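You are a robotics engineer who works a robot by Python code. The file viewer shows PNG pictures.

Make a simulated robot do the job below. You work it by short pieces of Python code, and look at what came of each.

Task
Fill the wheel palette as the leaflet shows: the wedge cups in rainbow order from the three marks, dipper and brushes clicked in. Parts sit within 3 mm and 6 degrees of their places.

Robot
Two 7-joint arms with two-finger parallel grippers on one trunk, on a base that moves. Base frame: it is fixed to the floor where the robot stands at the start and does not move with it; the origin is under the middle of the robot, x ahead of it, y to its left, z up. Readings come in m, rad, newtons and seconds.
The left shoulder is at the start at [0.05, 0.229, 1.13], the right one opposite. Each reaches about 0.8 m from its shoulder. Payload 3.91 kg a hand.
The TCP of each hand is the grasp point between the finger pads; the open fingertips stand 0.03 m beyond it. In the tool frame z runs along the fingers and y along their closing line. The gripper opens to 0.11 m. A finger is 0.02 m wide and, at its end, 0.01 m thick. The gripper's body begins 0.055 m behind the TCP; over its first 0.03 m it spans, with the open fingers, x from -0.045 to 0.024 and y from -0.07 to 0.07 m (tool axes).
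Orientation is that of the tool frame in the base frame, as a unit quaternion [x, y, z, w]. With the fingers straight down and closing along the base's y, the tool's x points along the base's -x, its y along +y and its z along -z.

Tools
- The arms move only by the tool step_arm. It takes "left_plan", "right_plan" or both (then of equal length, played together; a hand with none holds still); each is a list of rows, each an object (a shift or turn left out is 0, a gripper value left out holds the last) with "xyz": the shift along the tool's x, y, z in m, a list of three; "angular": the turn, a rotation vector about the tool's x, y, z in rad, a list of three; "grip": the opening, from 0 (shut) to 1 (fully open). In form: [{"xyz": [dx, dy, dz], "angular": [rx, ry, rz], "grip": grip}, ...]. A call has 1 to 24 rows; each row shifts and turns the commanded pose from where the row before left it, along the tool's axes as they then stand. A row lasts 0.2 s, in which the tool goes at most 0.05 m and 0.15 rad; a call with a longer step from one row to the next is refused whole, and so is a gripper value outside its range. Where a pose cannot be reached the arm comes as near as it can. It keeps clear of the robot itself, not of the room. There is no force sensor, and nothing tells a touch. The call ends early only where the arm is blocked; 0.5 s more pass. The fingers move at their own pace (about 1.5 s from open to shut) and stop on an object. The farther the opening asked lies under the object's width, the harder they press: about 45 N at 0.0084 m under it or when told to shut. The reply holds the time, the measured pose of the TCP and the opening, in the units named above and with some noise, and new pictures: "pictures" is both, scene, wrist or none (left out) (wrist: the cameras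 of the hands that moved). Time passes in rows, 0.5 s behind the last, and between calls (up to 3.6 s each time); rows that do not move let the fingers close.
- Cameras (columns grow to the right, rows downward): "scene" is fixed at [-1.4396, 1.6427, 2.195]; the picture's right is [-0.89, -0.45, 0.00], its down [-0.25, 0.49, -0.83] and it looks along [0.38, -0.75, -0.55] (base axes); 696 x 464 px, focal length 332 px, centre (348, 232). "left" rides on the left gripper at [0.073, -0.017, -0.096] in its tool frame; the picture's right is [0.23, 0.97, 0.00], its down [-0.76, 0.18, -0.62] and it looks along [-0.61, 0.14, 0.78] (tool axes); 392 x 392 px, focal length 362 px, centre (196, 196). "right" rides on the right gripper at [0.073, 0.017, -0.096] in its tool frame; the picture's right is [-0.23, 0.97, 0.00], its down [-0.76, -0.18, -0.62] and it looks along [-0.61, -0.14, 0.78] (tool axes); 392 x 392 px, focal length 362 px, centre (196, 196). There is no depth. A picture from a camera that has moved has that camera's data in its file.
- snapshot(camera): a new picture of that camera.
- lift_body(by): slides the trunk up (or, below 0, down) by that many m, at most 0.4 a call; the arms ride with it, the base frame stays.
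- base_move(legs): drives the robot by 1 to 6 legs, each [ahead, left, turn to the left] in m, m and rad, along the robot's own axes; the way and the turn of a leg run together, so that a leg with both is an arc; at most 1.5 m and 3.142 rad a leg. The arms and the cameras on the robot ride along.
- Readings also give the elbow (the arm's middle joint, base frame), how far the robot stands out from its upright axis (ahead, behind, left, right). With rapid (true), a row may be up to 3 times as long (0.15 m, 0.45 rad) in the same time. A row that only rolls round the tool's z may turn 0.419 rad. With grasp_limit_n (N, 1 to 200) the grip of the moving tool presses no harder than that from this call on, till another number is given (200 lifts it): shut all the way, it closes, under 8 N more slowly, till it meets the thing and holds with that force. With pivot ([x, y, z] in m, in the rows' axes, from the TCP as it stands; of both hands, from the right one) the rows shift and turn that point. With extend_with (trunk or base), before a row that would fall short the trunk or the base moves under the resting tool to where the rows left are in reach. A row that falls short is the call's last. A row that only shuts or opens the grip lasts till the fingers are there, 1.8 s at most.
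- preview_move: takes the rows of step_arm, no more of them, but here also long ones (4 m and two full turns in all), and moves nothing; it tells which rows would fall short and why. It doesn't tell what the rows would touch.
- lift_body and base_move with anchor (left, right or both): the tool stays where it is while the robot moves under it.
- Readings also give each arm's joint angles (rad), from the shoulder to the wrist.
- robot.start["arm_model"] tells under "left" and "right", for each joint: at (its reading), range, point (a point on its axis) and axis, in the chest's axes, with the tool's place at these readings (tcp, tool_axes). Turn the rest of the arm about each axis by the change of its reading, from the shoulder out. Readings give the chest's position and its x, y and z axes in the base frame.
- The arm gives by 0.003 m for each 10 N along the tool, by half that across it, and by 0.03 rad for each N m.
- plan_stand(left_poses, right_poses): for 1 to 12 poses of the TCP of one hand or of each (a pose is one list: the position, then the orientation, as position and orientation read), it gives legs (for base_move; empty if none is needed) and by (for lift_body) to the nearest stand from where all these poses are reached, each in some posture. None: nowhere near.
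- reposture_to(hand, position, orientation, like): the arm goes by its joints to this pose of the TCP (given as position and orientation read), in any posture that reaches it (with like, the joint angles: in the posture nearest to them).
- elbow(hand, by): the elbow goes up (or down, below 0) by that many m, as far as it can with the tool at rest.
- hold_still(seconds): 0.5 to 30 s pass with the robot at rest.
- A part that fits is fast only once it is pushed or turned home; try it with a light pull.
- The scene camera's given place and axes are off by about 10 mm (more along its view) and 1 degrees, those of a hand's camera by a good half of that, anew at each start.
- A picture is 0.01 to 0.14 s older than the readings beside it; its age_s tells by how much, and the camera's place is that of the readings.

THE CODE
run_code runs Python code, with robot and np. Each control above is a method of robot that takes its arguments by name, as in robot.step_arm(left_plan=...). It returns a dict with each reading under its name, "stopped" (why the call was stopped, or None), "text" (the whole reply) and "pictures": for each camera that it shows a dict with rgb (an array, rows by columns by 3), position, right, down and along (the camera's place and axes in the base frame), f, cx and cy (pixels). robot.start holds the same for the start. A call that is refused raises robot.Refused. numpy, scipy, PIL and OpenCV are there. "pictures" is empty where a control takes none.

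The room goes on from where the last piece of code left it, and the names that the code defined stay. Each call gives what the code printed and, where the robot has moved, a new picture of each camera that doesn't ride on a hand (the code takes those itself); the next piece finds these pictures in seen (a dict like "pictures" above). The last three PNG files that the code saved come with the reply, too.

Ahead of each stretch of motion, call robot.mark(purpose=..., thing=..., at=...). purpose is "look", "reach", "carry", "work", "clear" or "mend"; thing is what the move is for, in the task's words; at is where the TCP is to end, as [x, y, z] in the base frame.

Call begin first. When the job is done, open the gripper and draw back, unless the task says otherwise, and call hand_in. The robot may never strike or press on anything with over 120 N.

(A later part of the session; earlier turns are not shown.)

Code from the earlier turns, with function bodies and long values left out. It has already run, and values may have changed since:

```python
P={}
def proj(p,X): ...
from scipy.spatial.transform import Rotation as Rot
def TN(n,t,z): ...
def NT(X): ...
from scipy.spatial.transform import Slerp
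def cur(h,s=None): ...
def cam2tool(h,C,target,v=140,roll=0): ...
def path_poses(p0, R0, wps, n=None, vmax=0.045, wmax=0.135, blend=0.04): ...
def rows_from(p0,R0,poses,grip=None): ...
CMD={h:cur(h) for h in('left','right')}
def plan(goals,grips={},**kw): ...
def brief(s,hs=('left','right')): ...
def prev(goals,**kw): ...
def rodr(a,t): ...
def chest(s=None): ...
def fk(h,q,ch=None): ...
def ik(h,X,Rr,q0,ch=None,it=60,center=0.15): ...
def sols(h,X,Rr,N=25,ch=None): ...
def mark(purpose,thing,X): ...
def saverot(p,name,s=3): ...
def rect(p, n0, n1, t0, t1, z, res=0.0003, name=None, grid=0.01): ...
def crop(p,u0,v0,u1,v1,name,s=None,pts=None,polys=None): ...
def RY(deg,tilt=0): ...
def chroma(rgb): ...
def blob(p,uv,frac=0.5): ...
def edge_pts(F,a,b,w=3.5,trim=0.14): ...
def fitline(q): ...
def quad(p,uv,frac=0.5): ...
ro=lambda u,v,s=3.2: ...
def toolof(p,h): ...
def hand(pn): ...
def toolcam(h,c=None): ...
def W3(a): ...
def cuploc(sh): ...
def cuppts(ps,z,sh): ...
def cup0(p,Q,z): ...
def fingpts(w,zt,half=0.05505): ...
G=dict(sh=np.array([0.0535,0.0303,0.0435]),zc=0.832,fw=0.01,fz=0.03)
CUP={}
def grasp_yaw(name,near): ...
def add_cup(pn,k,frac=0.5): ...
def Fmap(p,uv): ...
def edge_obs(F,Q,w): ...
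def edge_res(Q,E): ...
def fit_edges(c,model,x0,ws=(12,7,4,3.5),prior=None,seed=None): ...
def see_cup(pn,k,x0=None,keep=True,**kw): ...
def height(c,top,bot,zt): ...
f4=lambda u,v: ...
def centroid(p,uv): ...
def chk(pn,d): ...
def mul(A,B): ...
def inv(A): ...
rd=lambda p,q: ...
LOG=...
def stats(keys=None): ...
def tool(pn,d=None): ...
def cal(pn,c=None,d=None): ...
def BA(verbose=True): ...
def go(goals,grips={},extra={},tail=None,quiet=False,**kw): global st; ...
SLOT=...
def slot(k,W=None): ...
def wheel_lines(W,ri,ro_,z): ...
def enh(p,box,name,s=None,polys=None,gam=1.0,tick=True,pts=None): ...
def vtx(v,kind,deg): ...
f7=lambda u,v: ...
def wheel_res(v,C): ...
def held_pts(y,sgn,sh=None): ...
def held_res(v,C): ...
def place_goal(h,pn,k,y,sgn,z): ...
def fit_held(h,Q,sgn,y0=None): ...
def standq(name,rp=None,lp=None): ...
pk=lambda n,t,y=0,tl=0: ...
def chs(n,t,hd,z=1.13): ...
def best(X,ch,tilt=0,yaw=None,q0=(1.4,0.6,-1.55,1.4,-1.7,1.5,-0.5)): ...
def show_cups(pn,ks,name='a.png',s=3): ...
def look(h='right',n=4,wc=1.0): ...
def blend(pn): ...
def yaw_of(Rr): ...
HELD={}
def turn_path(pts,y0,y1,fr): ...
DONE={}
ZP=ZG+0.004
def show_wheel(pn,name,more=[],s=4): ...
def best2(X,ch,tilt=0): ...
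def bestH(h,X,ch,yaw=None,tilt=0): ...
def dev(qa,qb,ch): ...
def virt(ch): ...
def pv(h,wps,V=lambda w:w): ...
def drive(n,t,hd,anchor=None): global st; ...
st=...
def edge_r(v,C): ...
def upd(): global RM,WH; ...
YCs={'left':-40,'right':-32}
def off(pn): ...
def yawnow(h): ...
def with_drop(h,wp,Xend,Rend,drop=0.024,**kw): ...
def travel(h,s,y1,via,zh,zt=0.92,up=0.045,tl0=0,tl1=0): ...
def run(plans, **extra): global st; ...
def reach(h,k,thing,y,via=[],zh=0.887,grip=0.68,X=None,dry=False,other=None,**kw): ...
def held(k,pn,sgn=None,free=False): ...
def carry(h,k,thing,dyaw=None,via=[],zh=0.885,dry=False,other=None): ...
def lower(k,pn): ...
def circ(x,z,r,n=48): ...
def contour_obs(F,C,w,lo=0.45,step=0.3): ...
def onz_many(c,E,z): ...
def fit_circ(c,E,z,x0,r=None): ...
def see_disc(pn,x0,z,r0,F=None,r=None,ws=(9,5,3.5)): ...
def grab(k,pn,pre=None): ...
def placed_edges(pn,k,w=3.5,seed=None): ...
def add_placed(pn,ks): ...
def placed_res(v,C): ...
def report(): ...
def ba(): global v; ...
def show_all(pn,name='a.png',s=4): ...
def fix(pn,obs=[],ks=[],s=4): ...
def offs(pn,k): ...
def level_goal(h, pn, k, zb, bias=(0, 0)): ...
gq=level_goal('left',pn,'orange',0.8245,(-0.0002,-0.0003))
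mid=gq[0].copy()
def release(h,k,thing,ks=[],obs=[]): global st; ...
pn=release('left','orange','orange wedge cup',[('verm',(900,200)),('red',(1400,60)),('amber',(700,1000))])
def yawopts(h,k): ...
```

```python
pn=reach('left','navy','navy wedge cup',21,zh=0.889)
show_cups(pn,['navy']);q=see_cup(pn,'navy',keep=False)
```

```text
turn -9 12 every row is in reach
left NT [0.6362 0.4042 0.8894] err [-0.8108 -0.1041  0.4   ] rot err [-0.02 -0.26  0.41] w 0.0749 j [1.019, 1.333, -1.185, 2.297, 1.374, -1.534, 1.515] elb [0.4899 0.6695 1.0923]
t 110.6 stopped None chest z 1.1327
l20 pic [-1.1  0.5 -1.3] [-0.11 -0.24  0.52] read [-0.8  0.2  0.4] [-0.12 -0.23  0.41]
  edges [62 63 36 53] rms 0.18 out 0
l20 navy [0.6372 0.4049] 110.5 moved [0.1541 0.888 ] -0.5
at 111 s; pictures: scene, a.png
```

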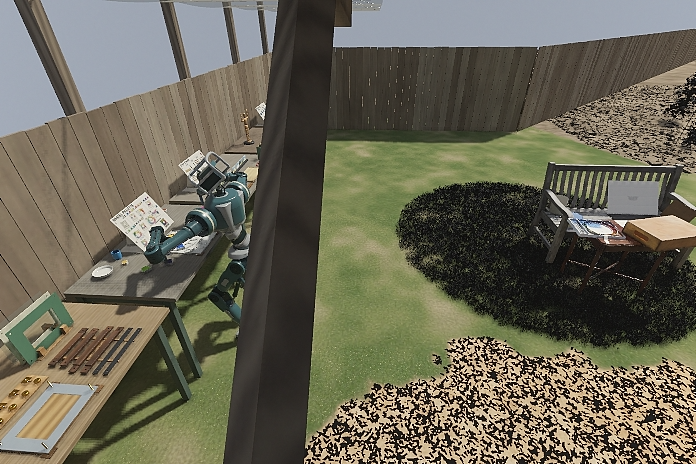

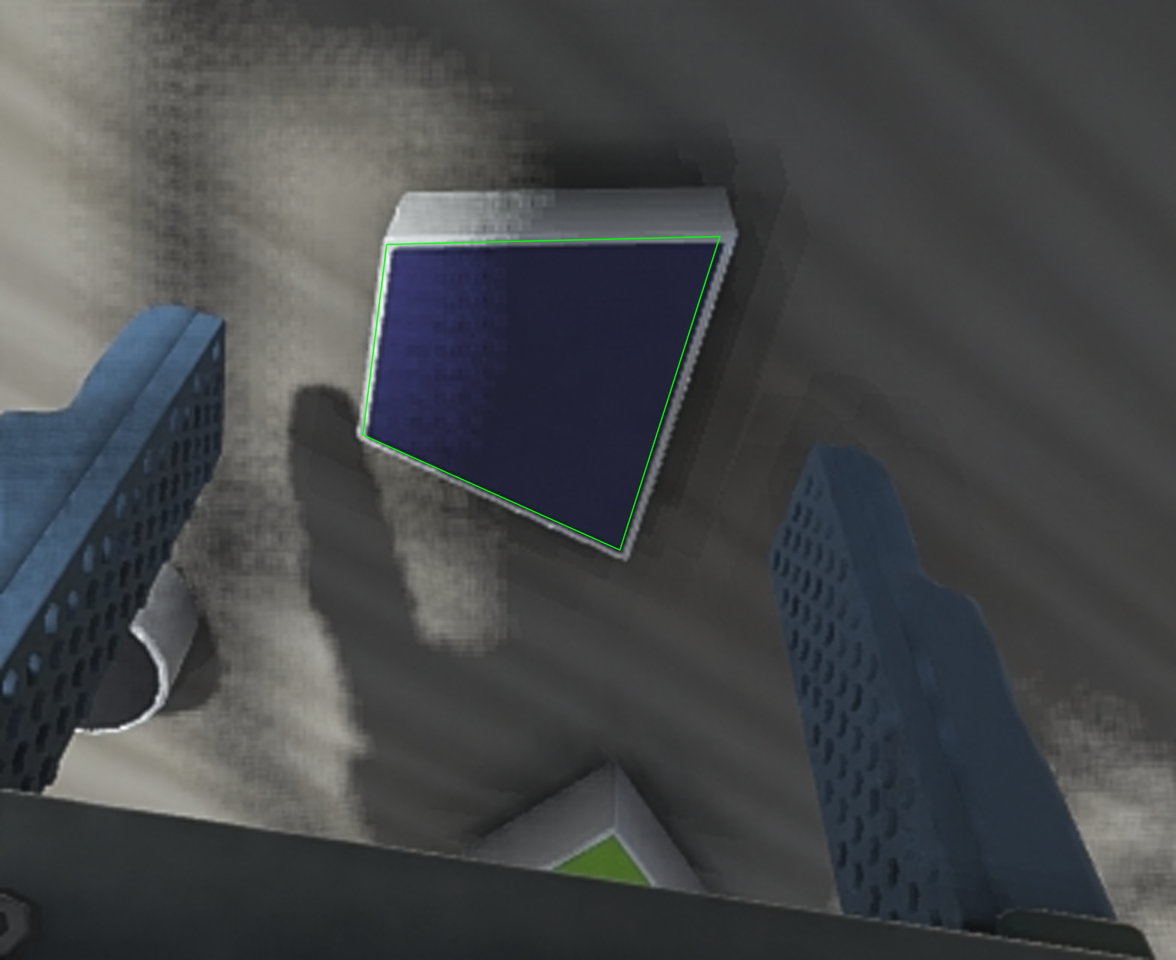

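```python
def carry(h,k,thing,dyaw=None,via=[],zh=0.873,dry=False,other=None):
    y0=yawnow(h);s=slot(k)
    d=(np.degrees(s[2])-HELD[k]['sgn']*90-y0+180)%360-180
    if dyaw is not None:d+=360*np.round((dyaw-d)/360)
    o=NT(RY(y0+d).apply([HELD[k]['y'][0],HELD[k]['y'][1],0]))[:2]
    pl,end,ok=travel(h,s[:2]-o,y0+d,via,zh+HELD[k]['y'][2]-0.0198,drop=0.036)
    if dry or not ok:return None
    mark('carry',thing,TN(*s[:2],ZP));run({h:(pl,end),**(other or {})});YCs[h]=y0+d
    pn=look(h,n=6);held(k,pn);g=HELD[k]['g']
    if np.abs(g['Q']-HELD[k]['Q']).max()<1.3:HELD[k]['y']=(HELD[k]['y']+g['y'])/2
    else:print('moved in the hand by px',np.abs(g['Q']-HELD[k]['Q']).max())
    show_all(pn,'a.png');crop(P[pn],0,0,392,290,'b.png',4);return pn
def with_drop(h,wp,Xend,Rend,drop=0.024,**kw):
    ps=path_poses(*CMD[h],wp+[(Xend+[0,0,drop],Rend)],**kw)
    ps[-1]=(Xend+[0,0,drop*0.85],Rend);ps+=[(Xend+[0,0,drop*f],Rend) for f in((0.25,0) if drop<0.03 else (0.45,0.15,0))]
    return rows_from(*CMD[h],ps)
def travel(h,s,y1,via,zh,zt=0.92,up=0.045,tl0=0,tl1=0,drop=0.024):
    X0=NT(CMD[h][0]);s=np.array(s);y0=yawnow(h)
    fm=np.array(via[-1][:2] if via else X0[:2]);u2=(s-fm)/np.linalg.norm(s-fm)
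    pts=([TN(*X0[:2],X0[2]+up)] if up else [])+[TN(*a[:2],a[2] if len(a)>2 else zt) for a in via]+([] if via or not up else [TN(*(X0[:2]+s)/2,zt)])+[TN(*(s-0.025*u2),max(zt-0.003,zh+drop+0.006))]
    ds=np.cumsum([np.linalg.norm(b-a) for a,b in zip([CMD[h][0]]+pts,pts)]);u0=0.03 if up else 0;fr=np.clip((ds-u0)/(ds[-1]-u0+0.01),0,1)
    wp=[(X,RY(y0+(y1-y0)*f,tl0+(tl1-tl0)*f)) for X,f in zip(pts,fr)];end=(TN(*s,zh),RY(y1,tl1))
    pl=with_drop(h,wp,*end,drop=drop,wmax=0.142)
    q=pl if len(pl)<=24 else rows_from(*CMD[h],wp+[end])
    t=robot.preview_move(**{h+'_plan':q})['text'];print('turn',round(y1-y0),len(pl),t)
    return pl,end,'every row' in t
G['q_blue']=slot('blue')
pn=grab('navy',pn)
pn=carry('left','navy','navy wedge cup')
```

```text
left NT [0.6379 0.4055 0.8616] err [0.4905 0.8175 2.1   ] rot err [ 0.02  0.26 -0.3 ] w 0.0457 j [0.963, 1.309, -1.222, 2.262, 1.304, -1.485, 1.485] elb [0.4923 0.6662 1.0864]
t 113.4 stopped None chest z 1.1327
l21 pic [-0.2 -1.5 -0.2] [ 0.04  0.28 -0.26] read [0.8 0.6 2.1] [ 0.12  0.23 -0.3 ]
  edges [35 74 25 61] rms 0.21 out 4
held navy 1 xyz [ 0.55  0.31 21.45] yaw,rx,ry [ 0.03  0.73 -0.51]
turn 40 10 every row is in reach
left NT [0.6096 0.2025 0.8746] err [ 0.149   0.7223 -0.0487] rot err [ 0.17  0.15 -0.13] w 0.0457 j [1.159, 0.593, -1.374, 2.152, 1.265, -1.723, 2.744] elb [0.6289 0.4977 1.0245]
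t 115.9 stopped None chest z 1.1288
l22 pic [-1.1  0.8 -2.5] [ 0.16  0.08 -0.04] read [ 0.4  0.6 -0. ] [ 0.22  0.07 -0.13]
  edges [40 74 39 53] rms 0.16 out 5
held navy 1 xyz [-0.07  0.24 22.86] yaw,rx,ry [-0.01  0.63  0.21]
moved in the hand by px 1.6577632597218894
at 116 s; pictures: scene, a.png, b.png
```

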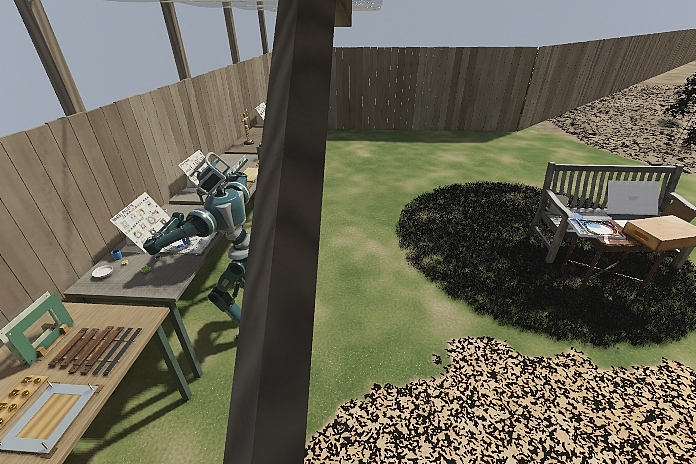

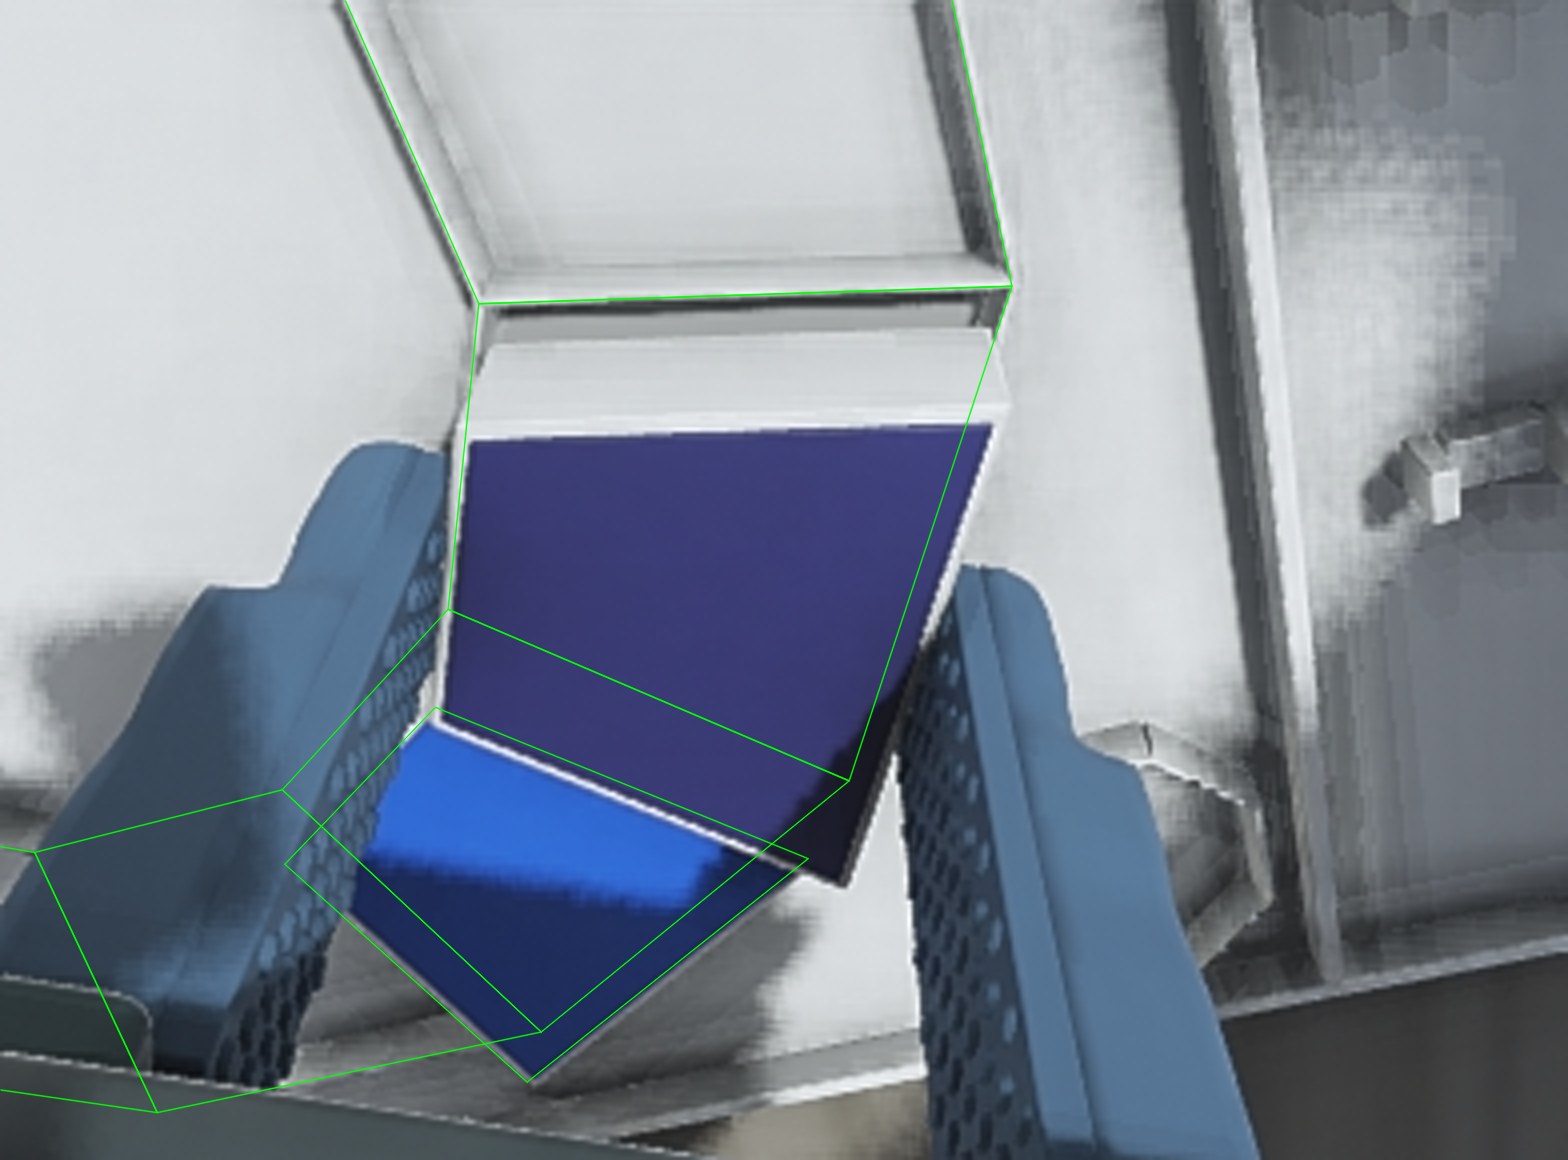

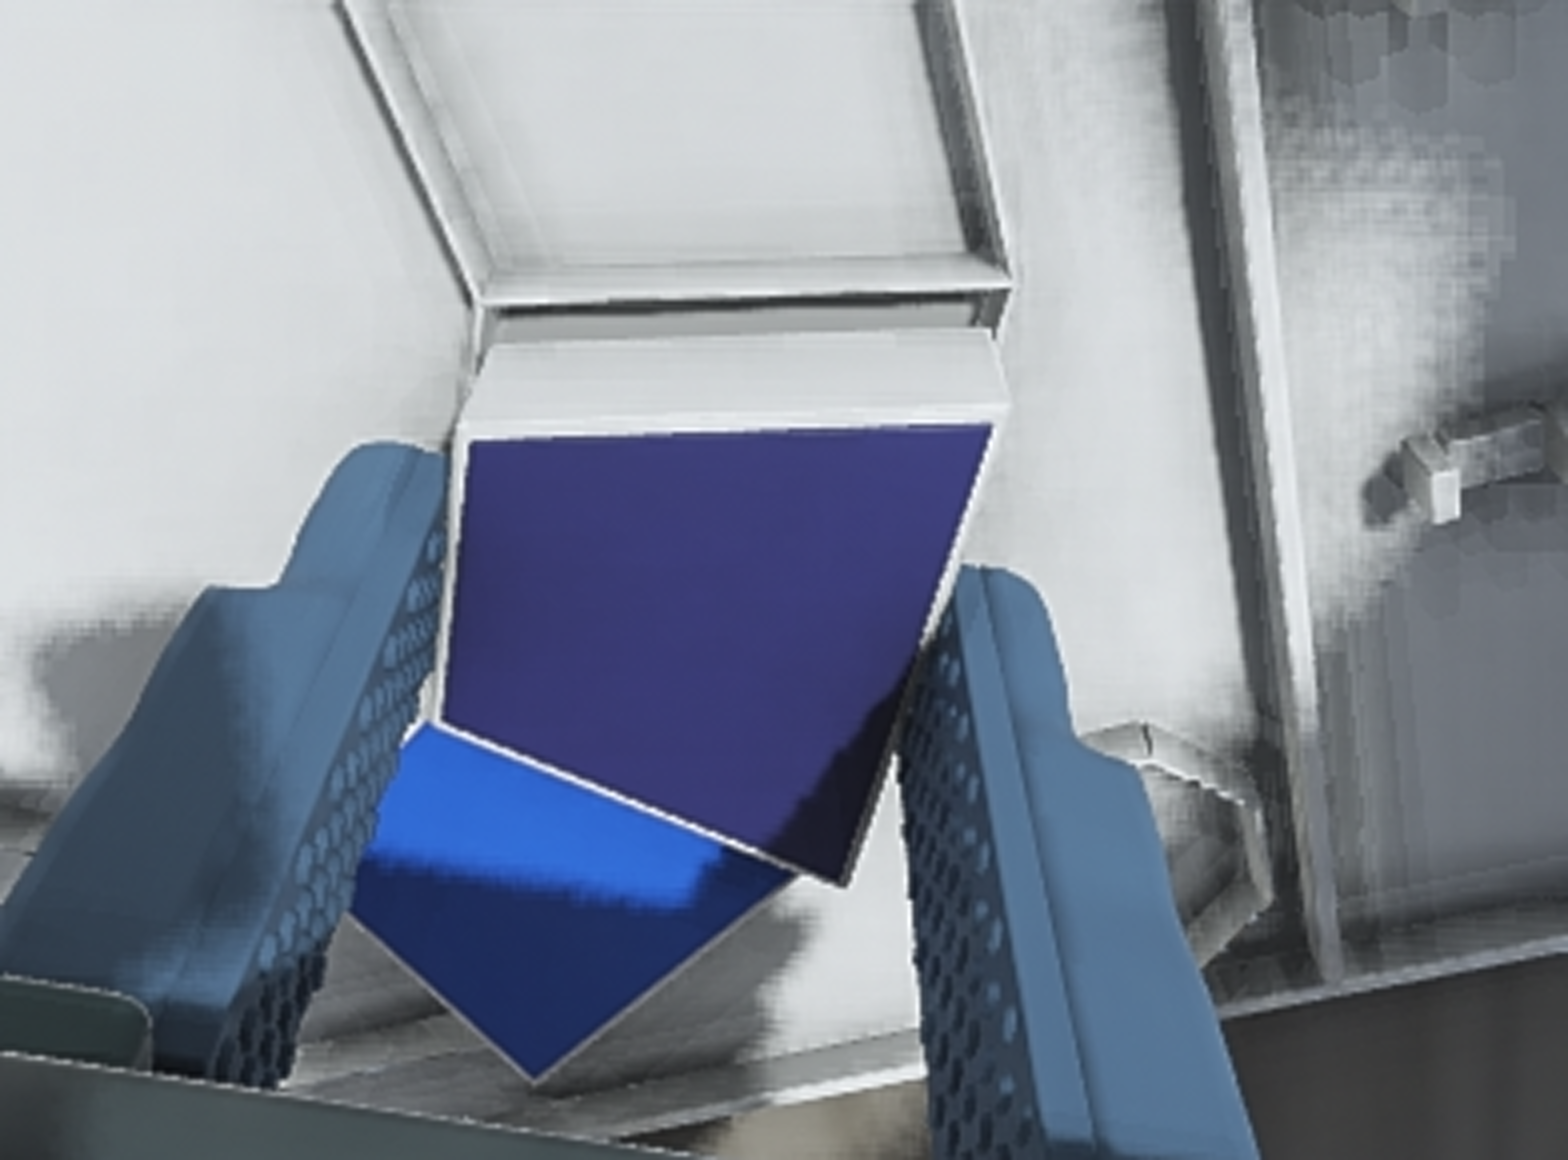

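```python
def held2(k,pn,z0,sz=0.0003):
    h=hand(pn);sgn=HELD[k]['sgn'];c=dict(toolcam(h),rgb=P[pn]['rgb'])
    mod=lambda y:held_pts(y[:6],sgn,G['sh']-y[6]*np.array([2.6,1.53,2.0]))
    y,E=fit_edges(c,mod,np.r_[HELD[k]['y'],0],prior=lambda y:np.r_[y[1]/0.0001,(y[2]-z0)/(sz/5),y[3]/0.001,y[4]/0.0003,y[5]/0.001,y[6]/0.0003])
    print('held2',k,'xyz',(y[:3]*1000).round(2),'yaw,rx,ry',np.degrees(y[3:6]).round(2),'inset',(y[6]*1000).round(2))
    HELD[k].update(y=y[:6],Q=proj(c,mod(y)));return y
zg=tool('l21')[0][2]-G['zc'];print(zg)
held2('navy','l21',zg);held2('navy','l22',zg)
fix(pn,[('i',165,(480,303)),('o',165,(1010,286))],[])
offs(pn,'navy')
y=HELD['navy']['y'];c=toolcam('left');out=G['sh']+np.array([0.0034,0.002,0.0026])
crop(P[pn],100,60,270,230,'a.png',8,polys=[proj(c,held_pts(y+np.array([0,0,dz,0,0,0]),1,out)) for dz in(0,0.0185)]+[HELD['navy']['Q']])
```

```text
0.020995217270553646
  edges [34 74 25 61] rms 0.23 out 5
held2 navy xyz [ 0.83  0.24 21.  ] yaw,rx,ry [-0.13  0.01 -0.53] inset 0.1
  edges [39 73 39  7] rms 0.18 out 3
held2 navy xyz [ 1.09  0.11 21.  ] yaw,rx,ry [-0.13  0.    0.02] inset 0.35
pose fix [-0.1  -0.12  0.53] [-0. -0.  0.] res px [-0.1  0.1  0.1 -0. ] edges [] 
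bottom: radial 0.34 tangential 0.32 mm, turn 0.06 deg, z [0.8349 0.8348 0.8348 0.8348]
at 116 s; pictures: a.png
```

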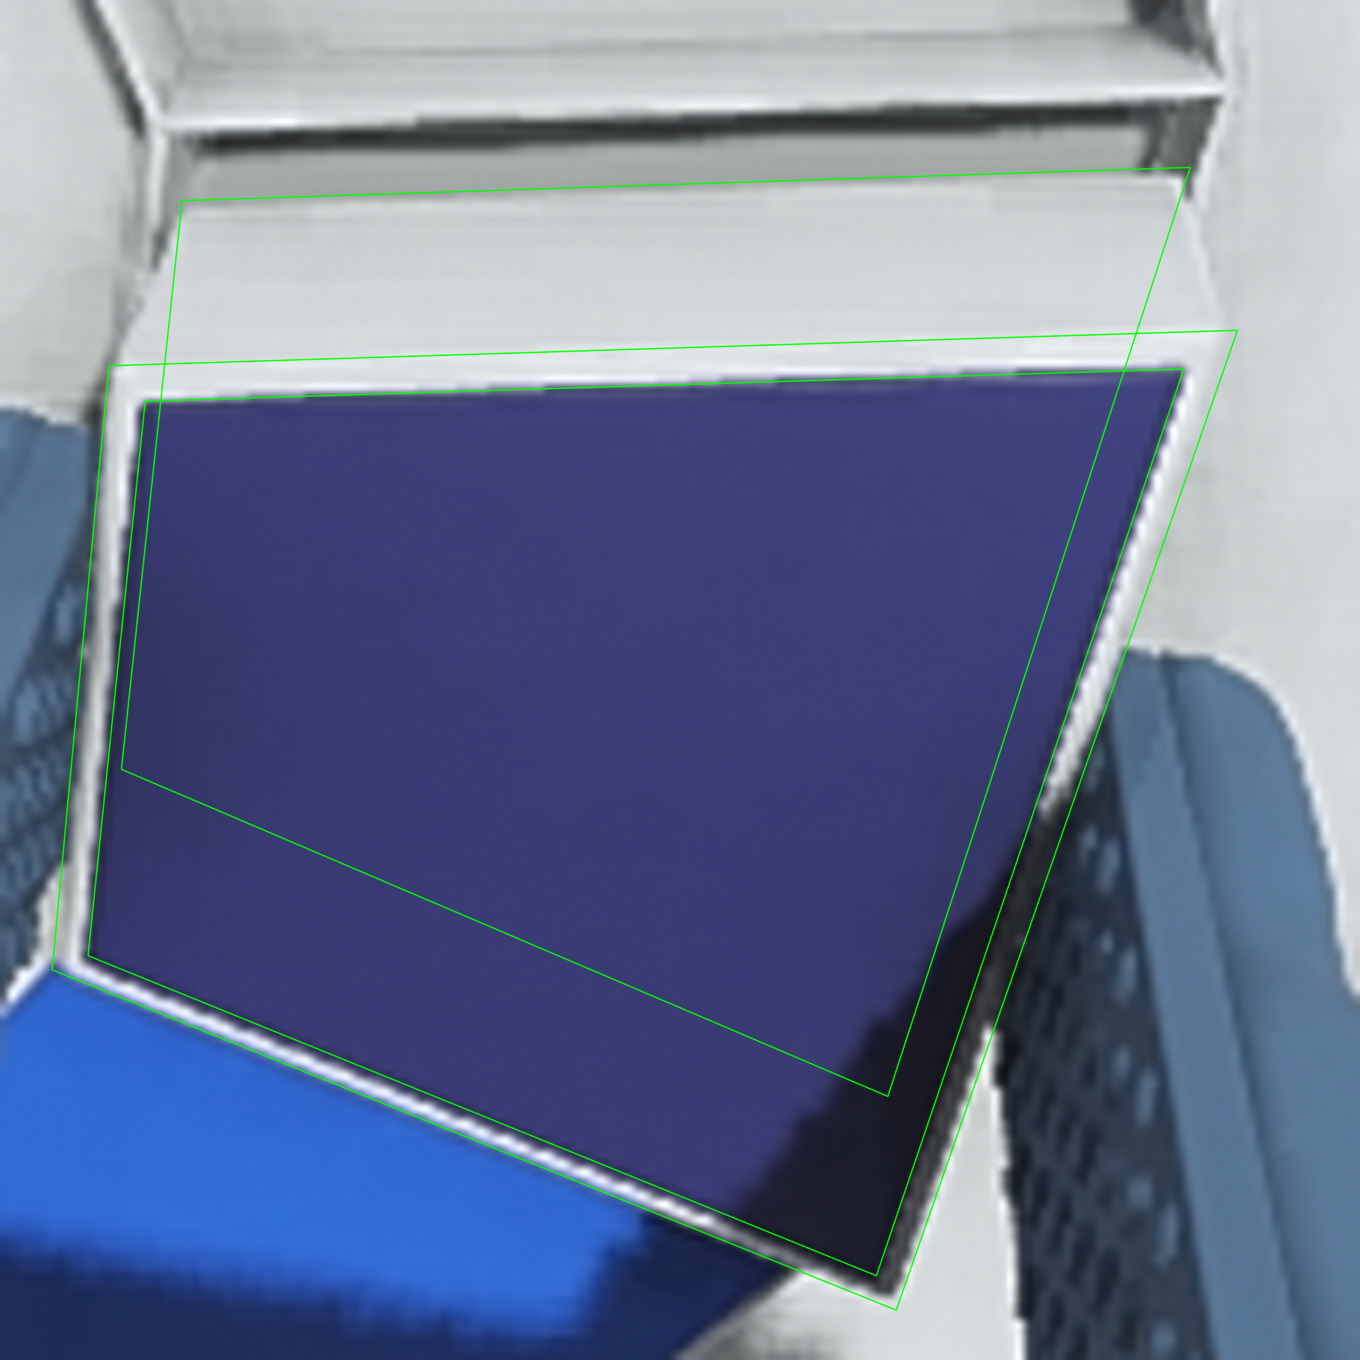

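```python
def lower(k,pn,bias=(0.0002,0)):
    h=hand(pn);H0=dict(HELD[k]);H0['y'][5]=0 if abs(H0['y'][5])<0.015 else H0['y'][5]
    gq=level_goal(h,pn,k,0.8247,bias);dz=gq[0][2]-CMD[h][0][2];print('move',(NT(gq[0]-CMD[h][0])*1000).round(1),np.degrees((gq[1]*CMD[h][1].inv()).as_rotvec()).round(2))
    if (gq[1]*CMD[h][1].inv()).magnitude()<0.005:gq=(gq[0],CMD[h][1])
    go({h:[(gq[0]-[0,0,dz*0.8],gq[1]),gq]},vmax=0.005,blend=0)
    p2=look(h,wc=3);held(k,p2);sl=np.abs(HELD[k]['Q']-H0['Q']).max();print('slip px',sl.round(1))
    a=toolof(P[p2],h)[0][2];b=cur(h)[0][2];e=(a+b)/2-gq[0][2]-(tool(pn)[0][2]-LOG[pn]['after'][2] if 'after' in LOG[pn] else 0);ok=sl<2.2 and e<0.0028
    if not ok:show_all(p2,'a.png')
    return p2,ok
HELD['navy']['y'][[0,2]]=0.0007,0.0216
pn,ok=lower('navy',pn)
if ok:
    pn=release('left','navy','navy wedge cup')
```

```text
move [ 0.  -0.  -9.5] [-0.11 -0.11 -0.06]
left NT [0.6097 0.2027 0.8653] err [0.4839 0.5754 1.0317] rot err [-0.02  0.12 -0.06] w 0.0457 j [1.143, 0.593, -1.386, 2.14, 1.243, -1.707, 2.733] elb [0.6257 0.4995 1.0213]
t 116.8 stopped None chest z 1.1288
l23 pic [-1.6 -0.3 -0.8] [-0.07  0.17 -0.09] read [0.7 0.3 1. ] [ 0.03  0.12 -0.06]
  edges [40 74 39 53] rms 0.16 out 6
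held navy 1 xyz [-0.03  0.25 22.81] yaw,rx,ry [0.02 0.97 0.28]
slip px 0.7
l24 pic [-1.3 -0.1 -0.8] [-0.07  0.18 -0.05] read [0.9 0.6 0.9] [ 0.03  0.12 -0.06]
  edges [68 73 40 60] rms 0.11 out 0
held navy 1 xyz [ 0.37  0.41 22.92] yaw,rx,ry [ 0.09  0.69 -0.31]
shift px 1.5
rest: off slot [-0.3  0.8] top z [0.8414 0.841  0.8415 0.8417]
at 117 s; pictures: scene, rel.png
```

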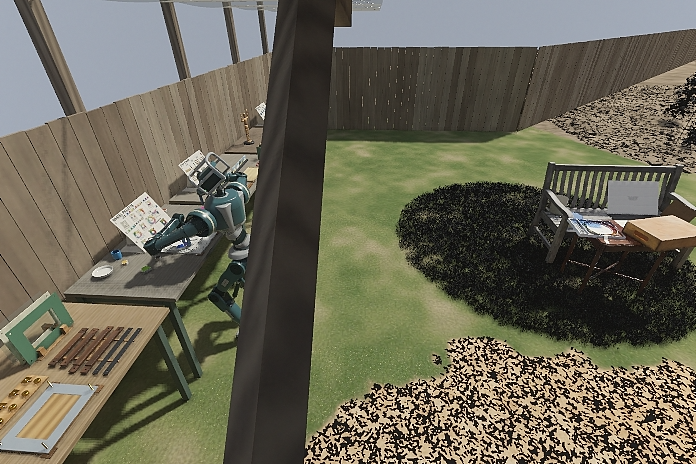

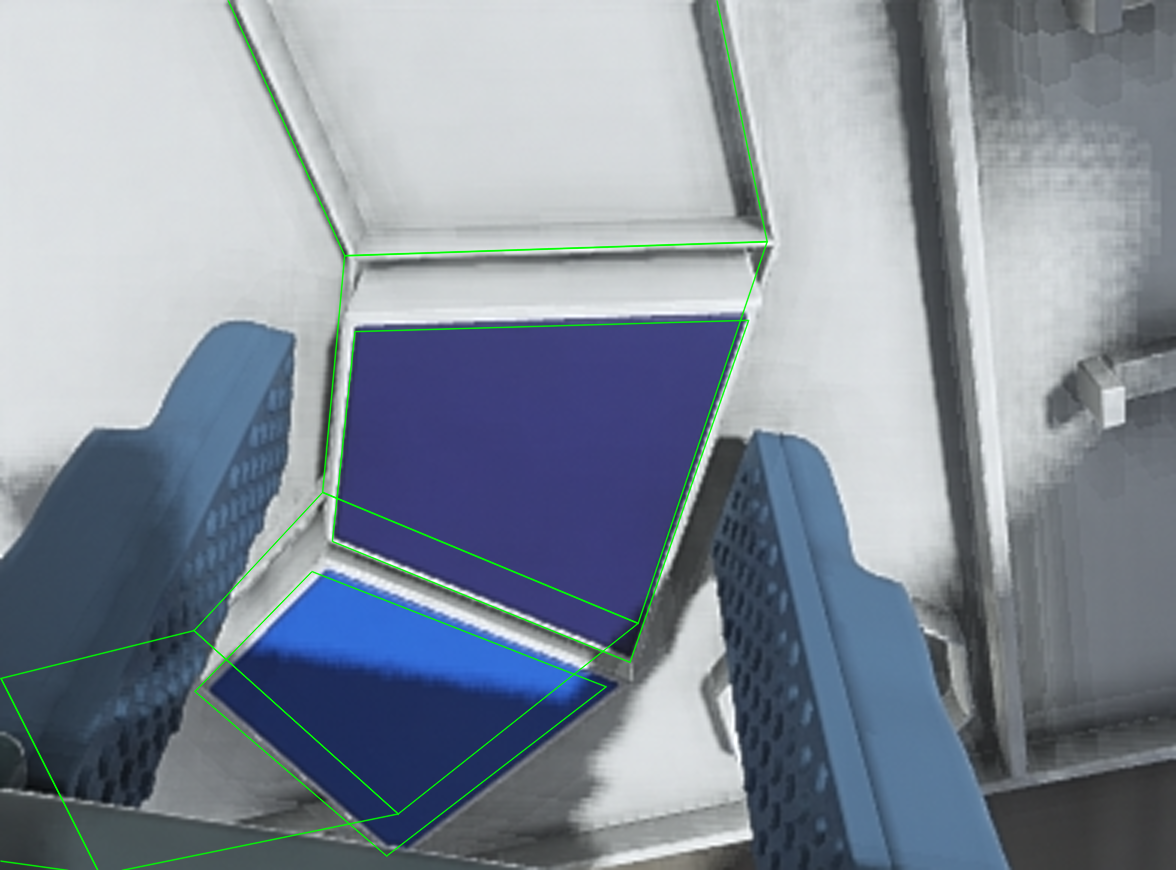

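```python
pl_=reach('left','lime','lime wedge cup',61,zh=0.889)
show_cups(pl_,['lime'],'b.png');q=see_cup(pl_,'lime',keep=False)
YCs['right']=-32
pn=reach('right','purple','purple wedge cup',grasp_yaw('purple',-239),up=0,via=[(0.612,-0.24,0.955)],zh=0.888)
show_cups(pn,['purple']);q=see_cup(pn,'purple',keep=False)
```

```text
turn 1 12 every row is in reach
left NT [0.745  0.4881 0.8908] err [-1.1403  0.1406  1.8   ] rot err [ 0.    0.   -0.32] w 0.0751 j [1.087, 1.302, -1.166, 1.82, 1.435, -1.539, 1.751] elb [0.5048 0.6649 1.0898]
t 120.1 stopped None chest z 1.1306
l25 pic [-0.7  1.5 -0.2] [-0.01 -0.01 -0.17] read [-1.   0.6  1.8] [ 0.    0.   -0.32]
  edges [62 62  0 47] rms 0.44 out 42
l25 lime [0.7462 0.4885] 151.2 moved [0.1627 0.9563] 0.2
turn -208 29 every row is in reach
right NT [ 0.6229 -0.2774  0.8867] err [-1.5253  0.4322 -1.3   ] rot err [0.04 0.11 0.18] w 0.075 j [1.178, 1.189, -1.246, 1.731, -1.717, 1.555, 1.356] elb [ 0.3348 -0.3535  1.0836]
t 126.7 stopped None chest z 1.1296
r44 pic [-0.9  1.2 -0.4] [ 0.    0.1  -0.04] read [-1.2  1.  -1.3] [0.08 0.09 0.18]
  edges [61 51 35 62] rms 0.13 out 0
r44 purple [ 0.6223 -0.2771] 30.4 moved [-1.8201  1.2647] -0.3
at 127 s; pictures: scene, b.png, a.png
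```

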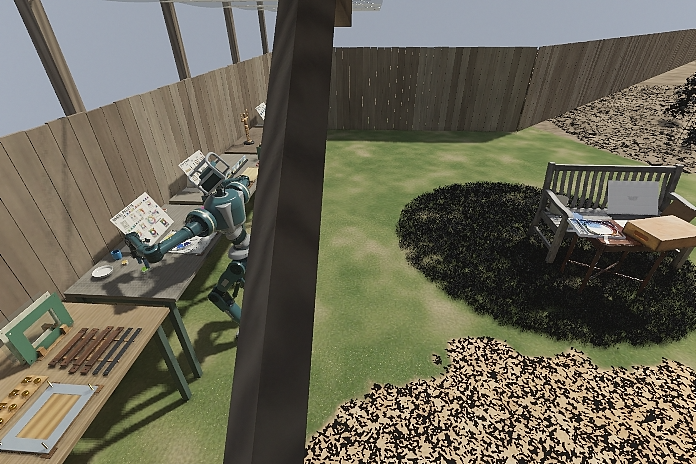

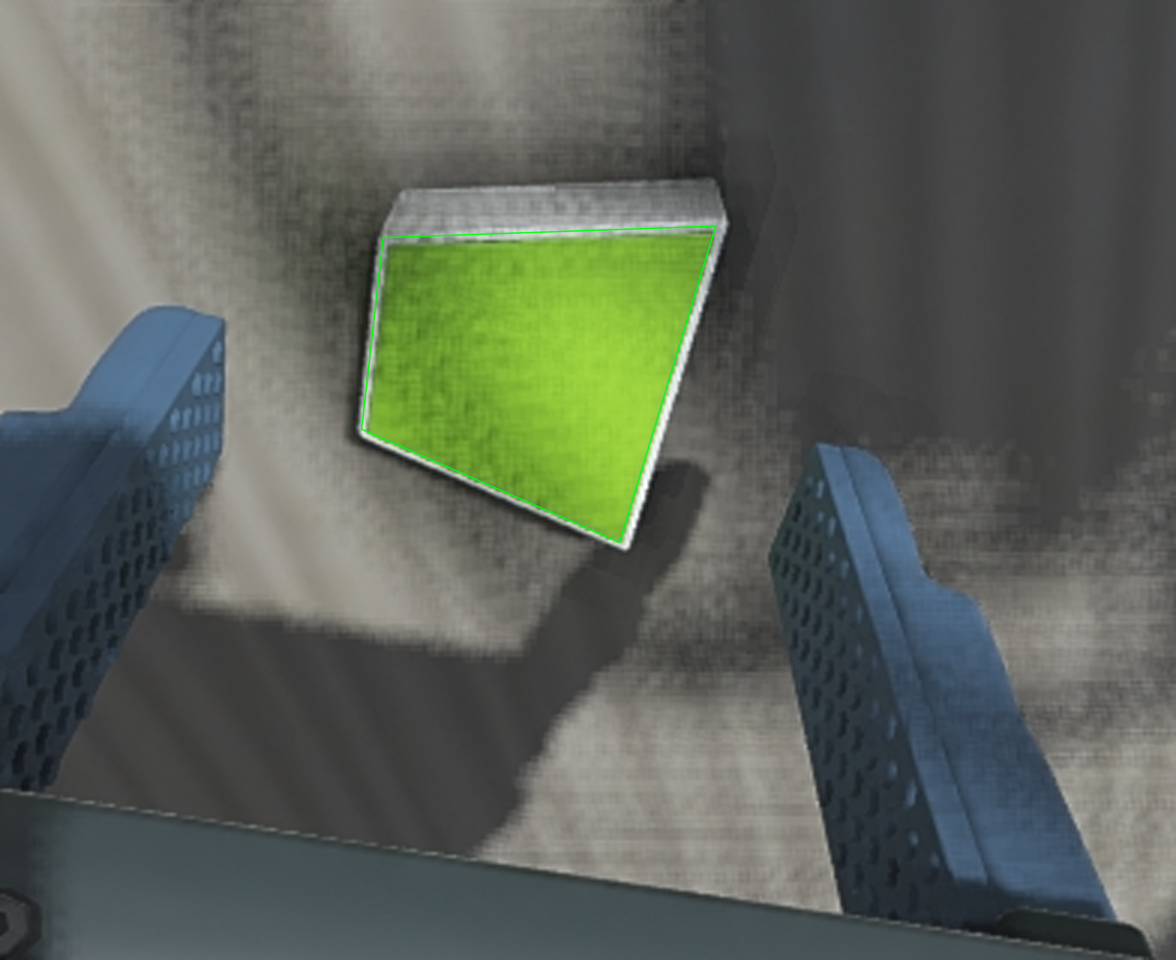

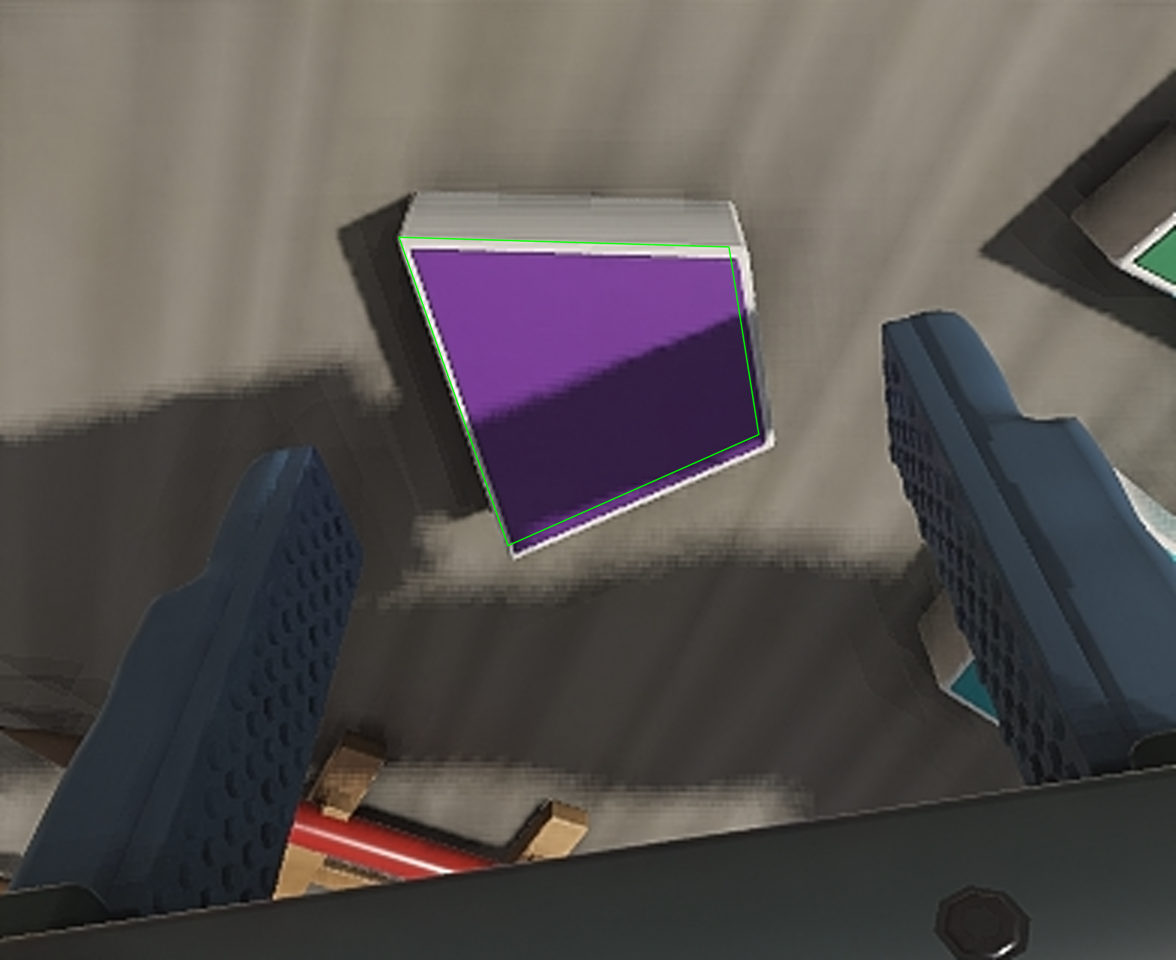

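```python
pn=grab('purple',pn);zg=tool(pn)[0][2]-G['zc'];print('zg',zg)
pn=carry('right','purple','purple wedge cup',dyaw=149)
```

```text
right NT [ 0.6238 -0.278   0.8587] err [ 1.7422 -0.2303 -0.8   ] rot err [ 0.04  0.11 -0.02] w 0.0461 j [1.127, 1.176, -1.265, 1.714, -1.749, 1.491, 1.363] elb [ 0.3349 -0.3573  1.0748]
t 129.4 stopped None chest z 1.1296
r45 pic [1.2 0.6 0.8] [ 0.12  0.13 -0.09] read [ 1.5 -0.9 -0.8] [ 0.08  0.09 -0.02]
  edges [67 58 19 72] rms 0.20 out 0
held purple -1 xyz [-0.2  -0.08 20.59] yaw,rx,ry [-0.07  0.01 -0.27]
zg 0.020513795954061997
turn 150 23 every row is in reach
right NT [0.5975 0.156  0.8727] err [ 0.9507 -0.1974 -1.0907] rot err [0.22 0.13 0.01] w 0.0461 j [1.293, 0.155, -1.527, 1.854, -1.834, 1.644, -0.091] elb [ 0.5511 -0.1408  1.0457]
t 134.4 stopped None chest z 1.1294
r46 pic [-0.3  1.3  1.5] [ 0.04 -0.01  0.11] read [ 0.8 -0.5 -1.1] [0.25 0.03 0.01]
  edges [24 58 39 44] rms 0.18 out 0
held purple -1 xyz [-0.17 -0.26 20.64] yaw,rx,ry [ 0.03 -0.02 -0.39]
at 134 s; pictures: scene, a.png, b.png
```

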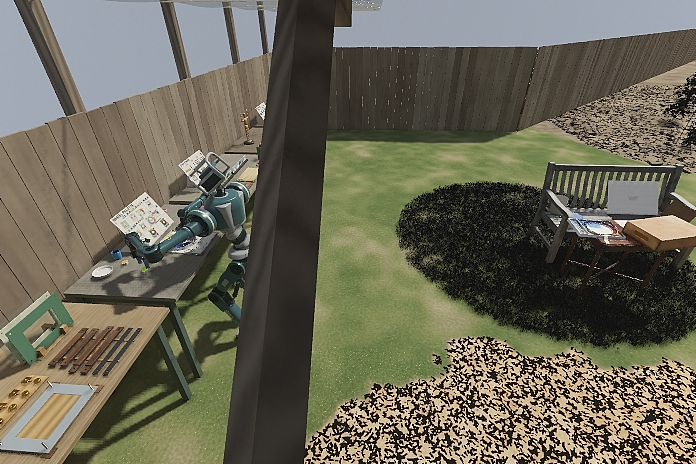

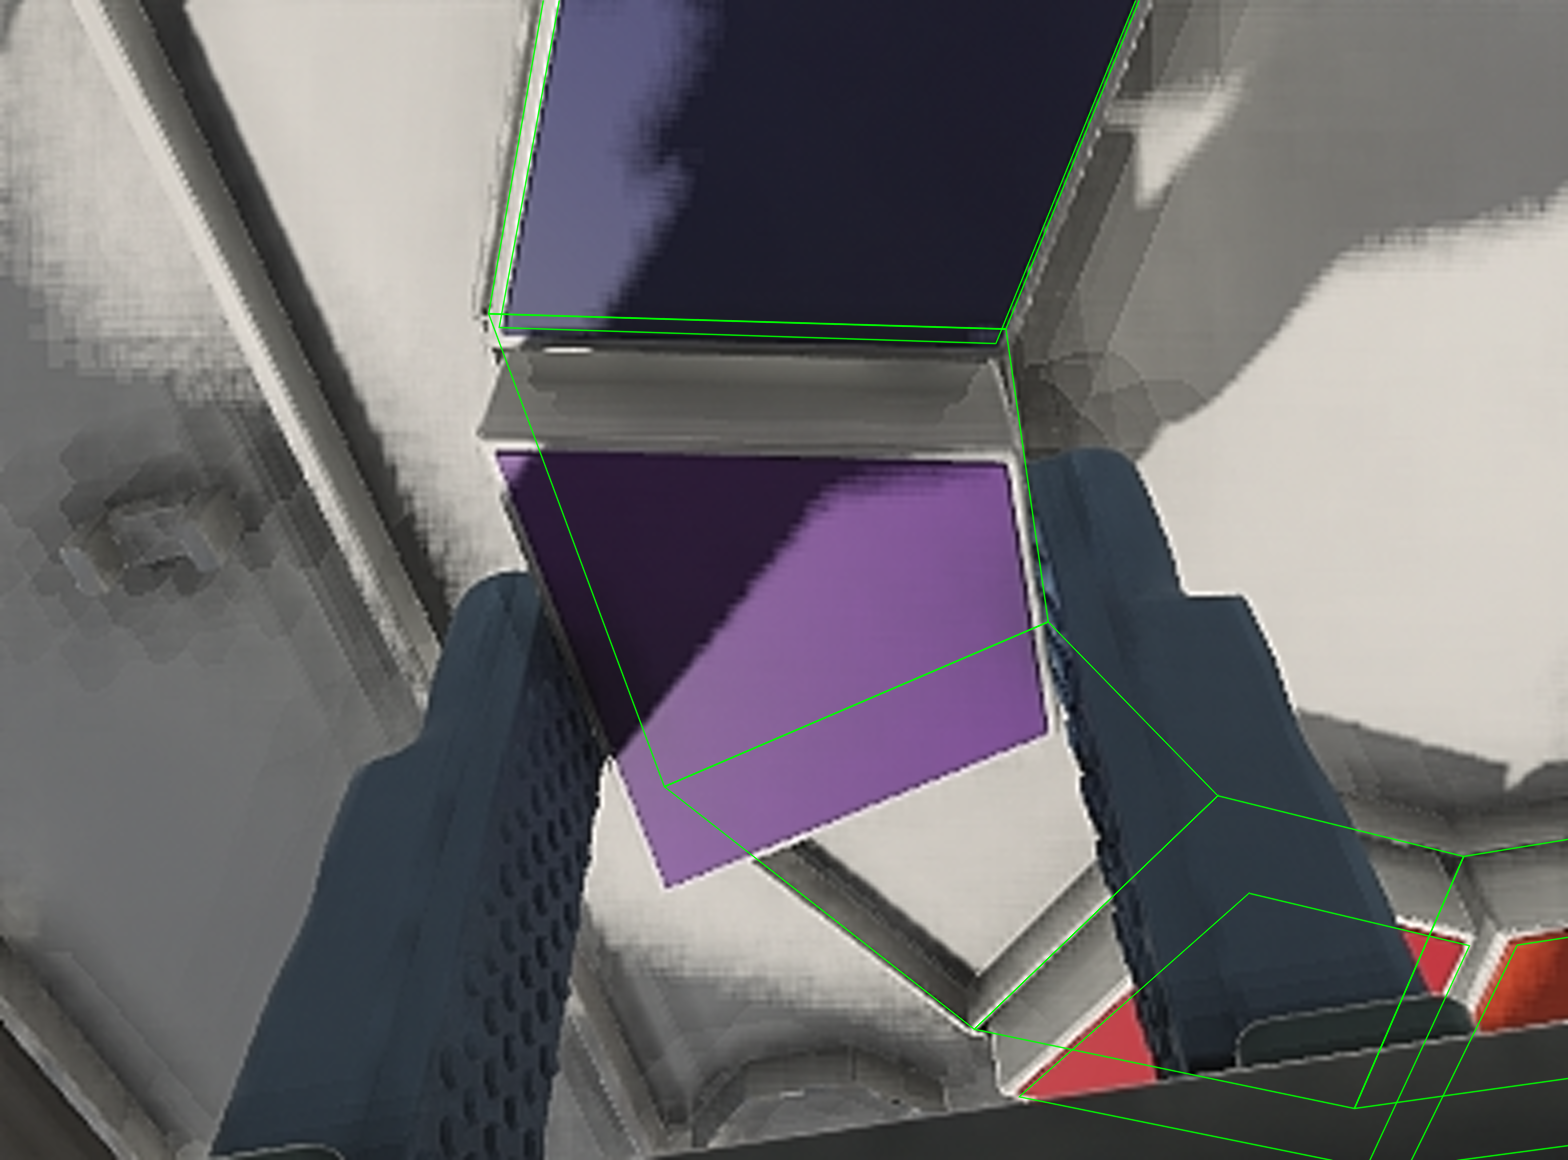

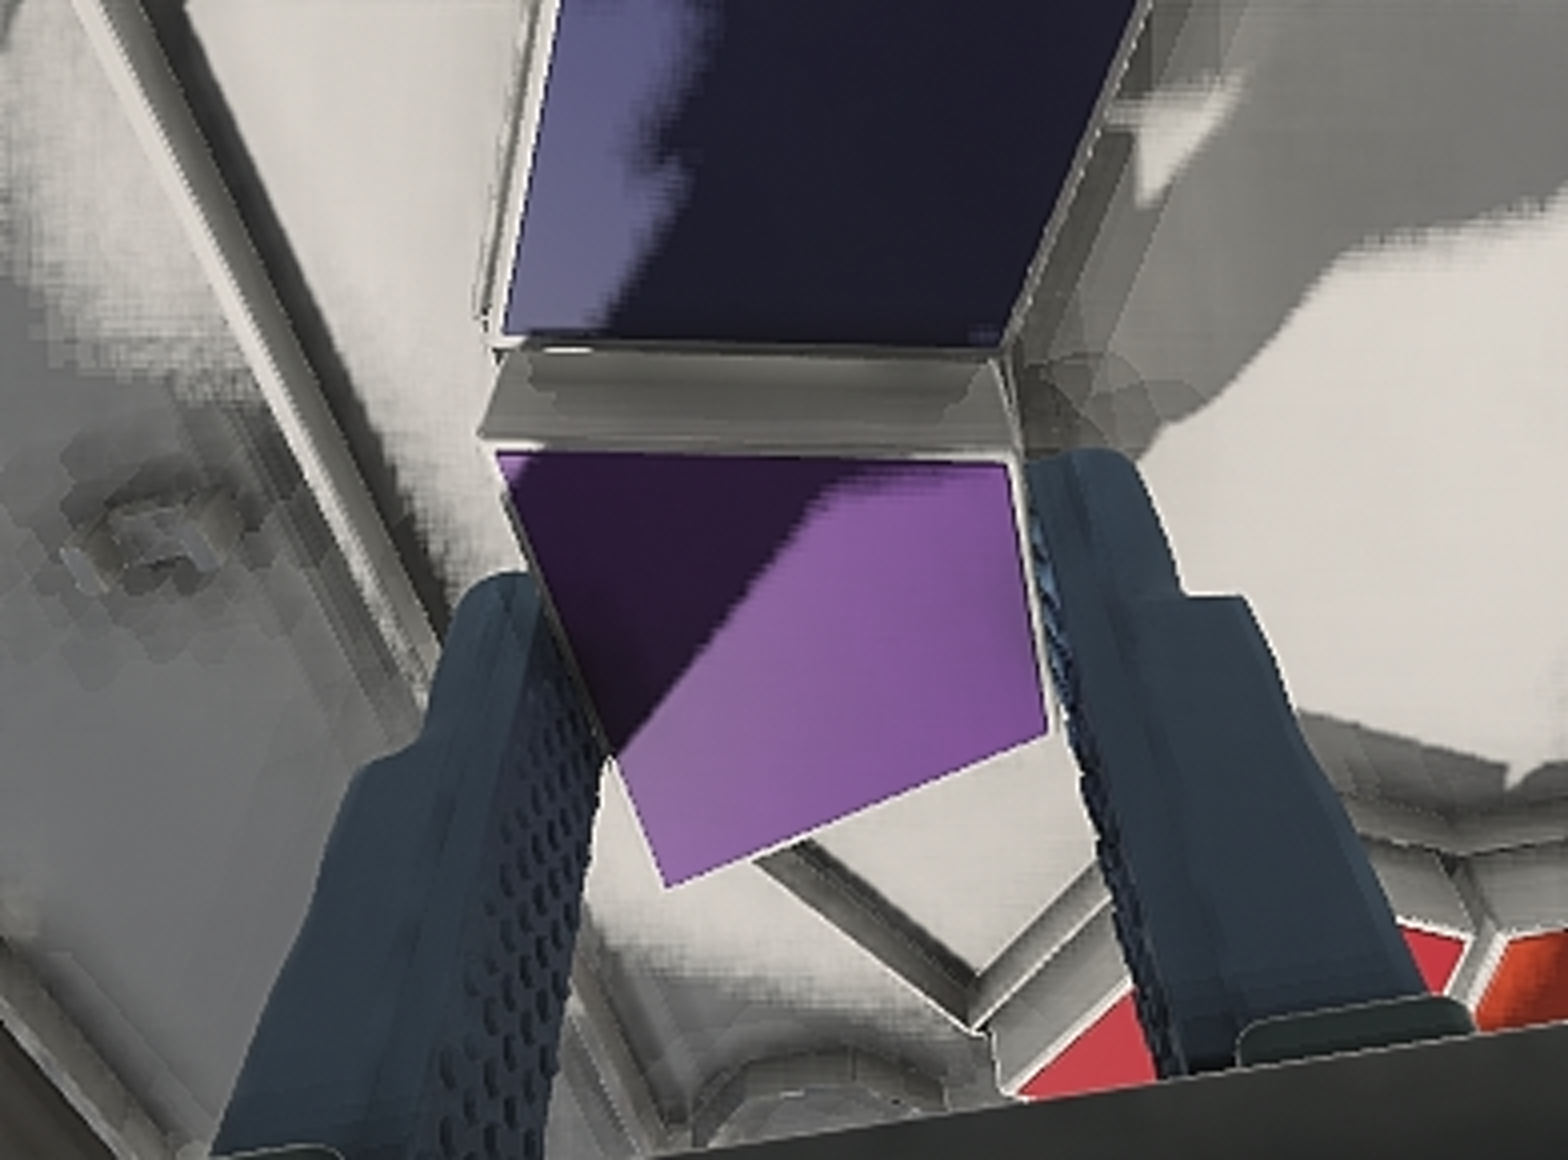

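```python
fix(pn,[('o',165,(484,317)),('o',-135,(972,1033)),('i',-105,(1459,854))],[]);offs(pn,'purple')
pn,ok=lower('purple',pn)
if ok:
    pn=release('right','purple','purple wedge cup')
    pn=reach('right','magenta','magenta wedge cup',grasp_yaw('magenta',-139),zh=0.888)
    show_cups(pn,['magenta'],'b.png');q=see_cup(pn,'magenta',keep=False)
```

```text
pose fix [0.49 0.15 0.04] [ 0.02 -0.03 -0.04] res px [ 0.  -0.1 -0.2 -0.7  0.2  0.8] edges [] 
bottom: radial -0.60 tangential -0.38 mm, turn 0.02 deg, z [0.8347 0.8349 0.8349 0.8348]
move [ -0.8  -0.4 -10.1] [-0.12 -0.02 -0.02]
right NT [0.5957 0.1561 0.8616] err [-0.258  -0.4192 -2.1779] rot err [ 0.12  0.07 -0.04] w 0.0461 j [1.278, 0.157, -1.543, 1.848, -1.855, 1.628, -0.093] elb [ 0.5484 -0.1415  1.0422]
t 135.5 stopped None chest z 1.1294
r47 pic [-0.1 -0.5  0.7] [ 0.02 -0.04  0.11] read [-0.4 -0.3 -2.2] [ 0.14  0.02 -0.04]
  edges [20 58 39 22] rms 0.14 out 0
held purple -1 xyz [-0.26 -0.23 20.62] yaw,rx,ry [-0.   -0.   -0.05]
slip px 0.5
r48 pic [-0.1 -0.4  0.7] [ 0.03 -0.04  0.12] read [-0.4 -0.3 -2.3] [ 0.14  0.02 -0.04]
  edges [31 58 39 55] rms 0.13 out 0
held purple -1 xyz [-0.19 -0.25 21.36] yaw,rx,ry [ 0.06 -0.33 -0.25]
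shift px 1.5
rest: off slot [-0.9 -0.2] top z [0.8419 0.842  0.8423 0.8422]
turn -49 16 every row is in reach
right NT [ 0.7291 -0.3325  0.8896] err [-0.8414 -0.9895  1.6   ] rot err [ 0.1   0.06 -0.19] w 0.0749 j [1.333, 0.866, -1.312, 1.093, -1.74, 1.567, -0.702] elb [ 0.4291 -0.3173  1.0844]
t 139.7 stopped None chest z 1.1294
r49 pic [-1.9  0.9  3. ] [ 0.09  0.03 -0.17] read [-1.2 -0.6  1.6] [ 0.11  0.02 -0.19]
  edges [61 51 36 61] rms 0.14 out 0
r49 magenta [ 0.7298 -0.3312] 131.3 moved [-0.4482  0.731 ] 0.2
at 140 s; pictures: scene, rel.png, b.png
```

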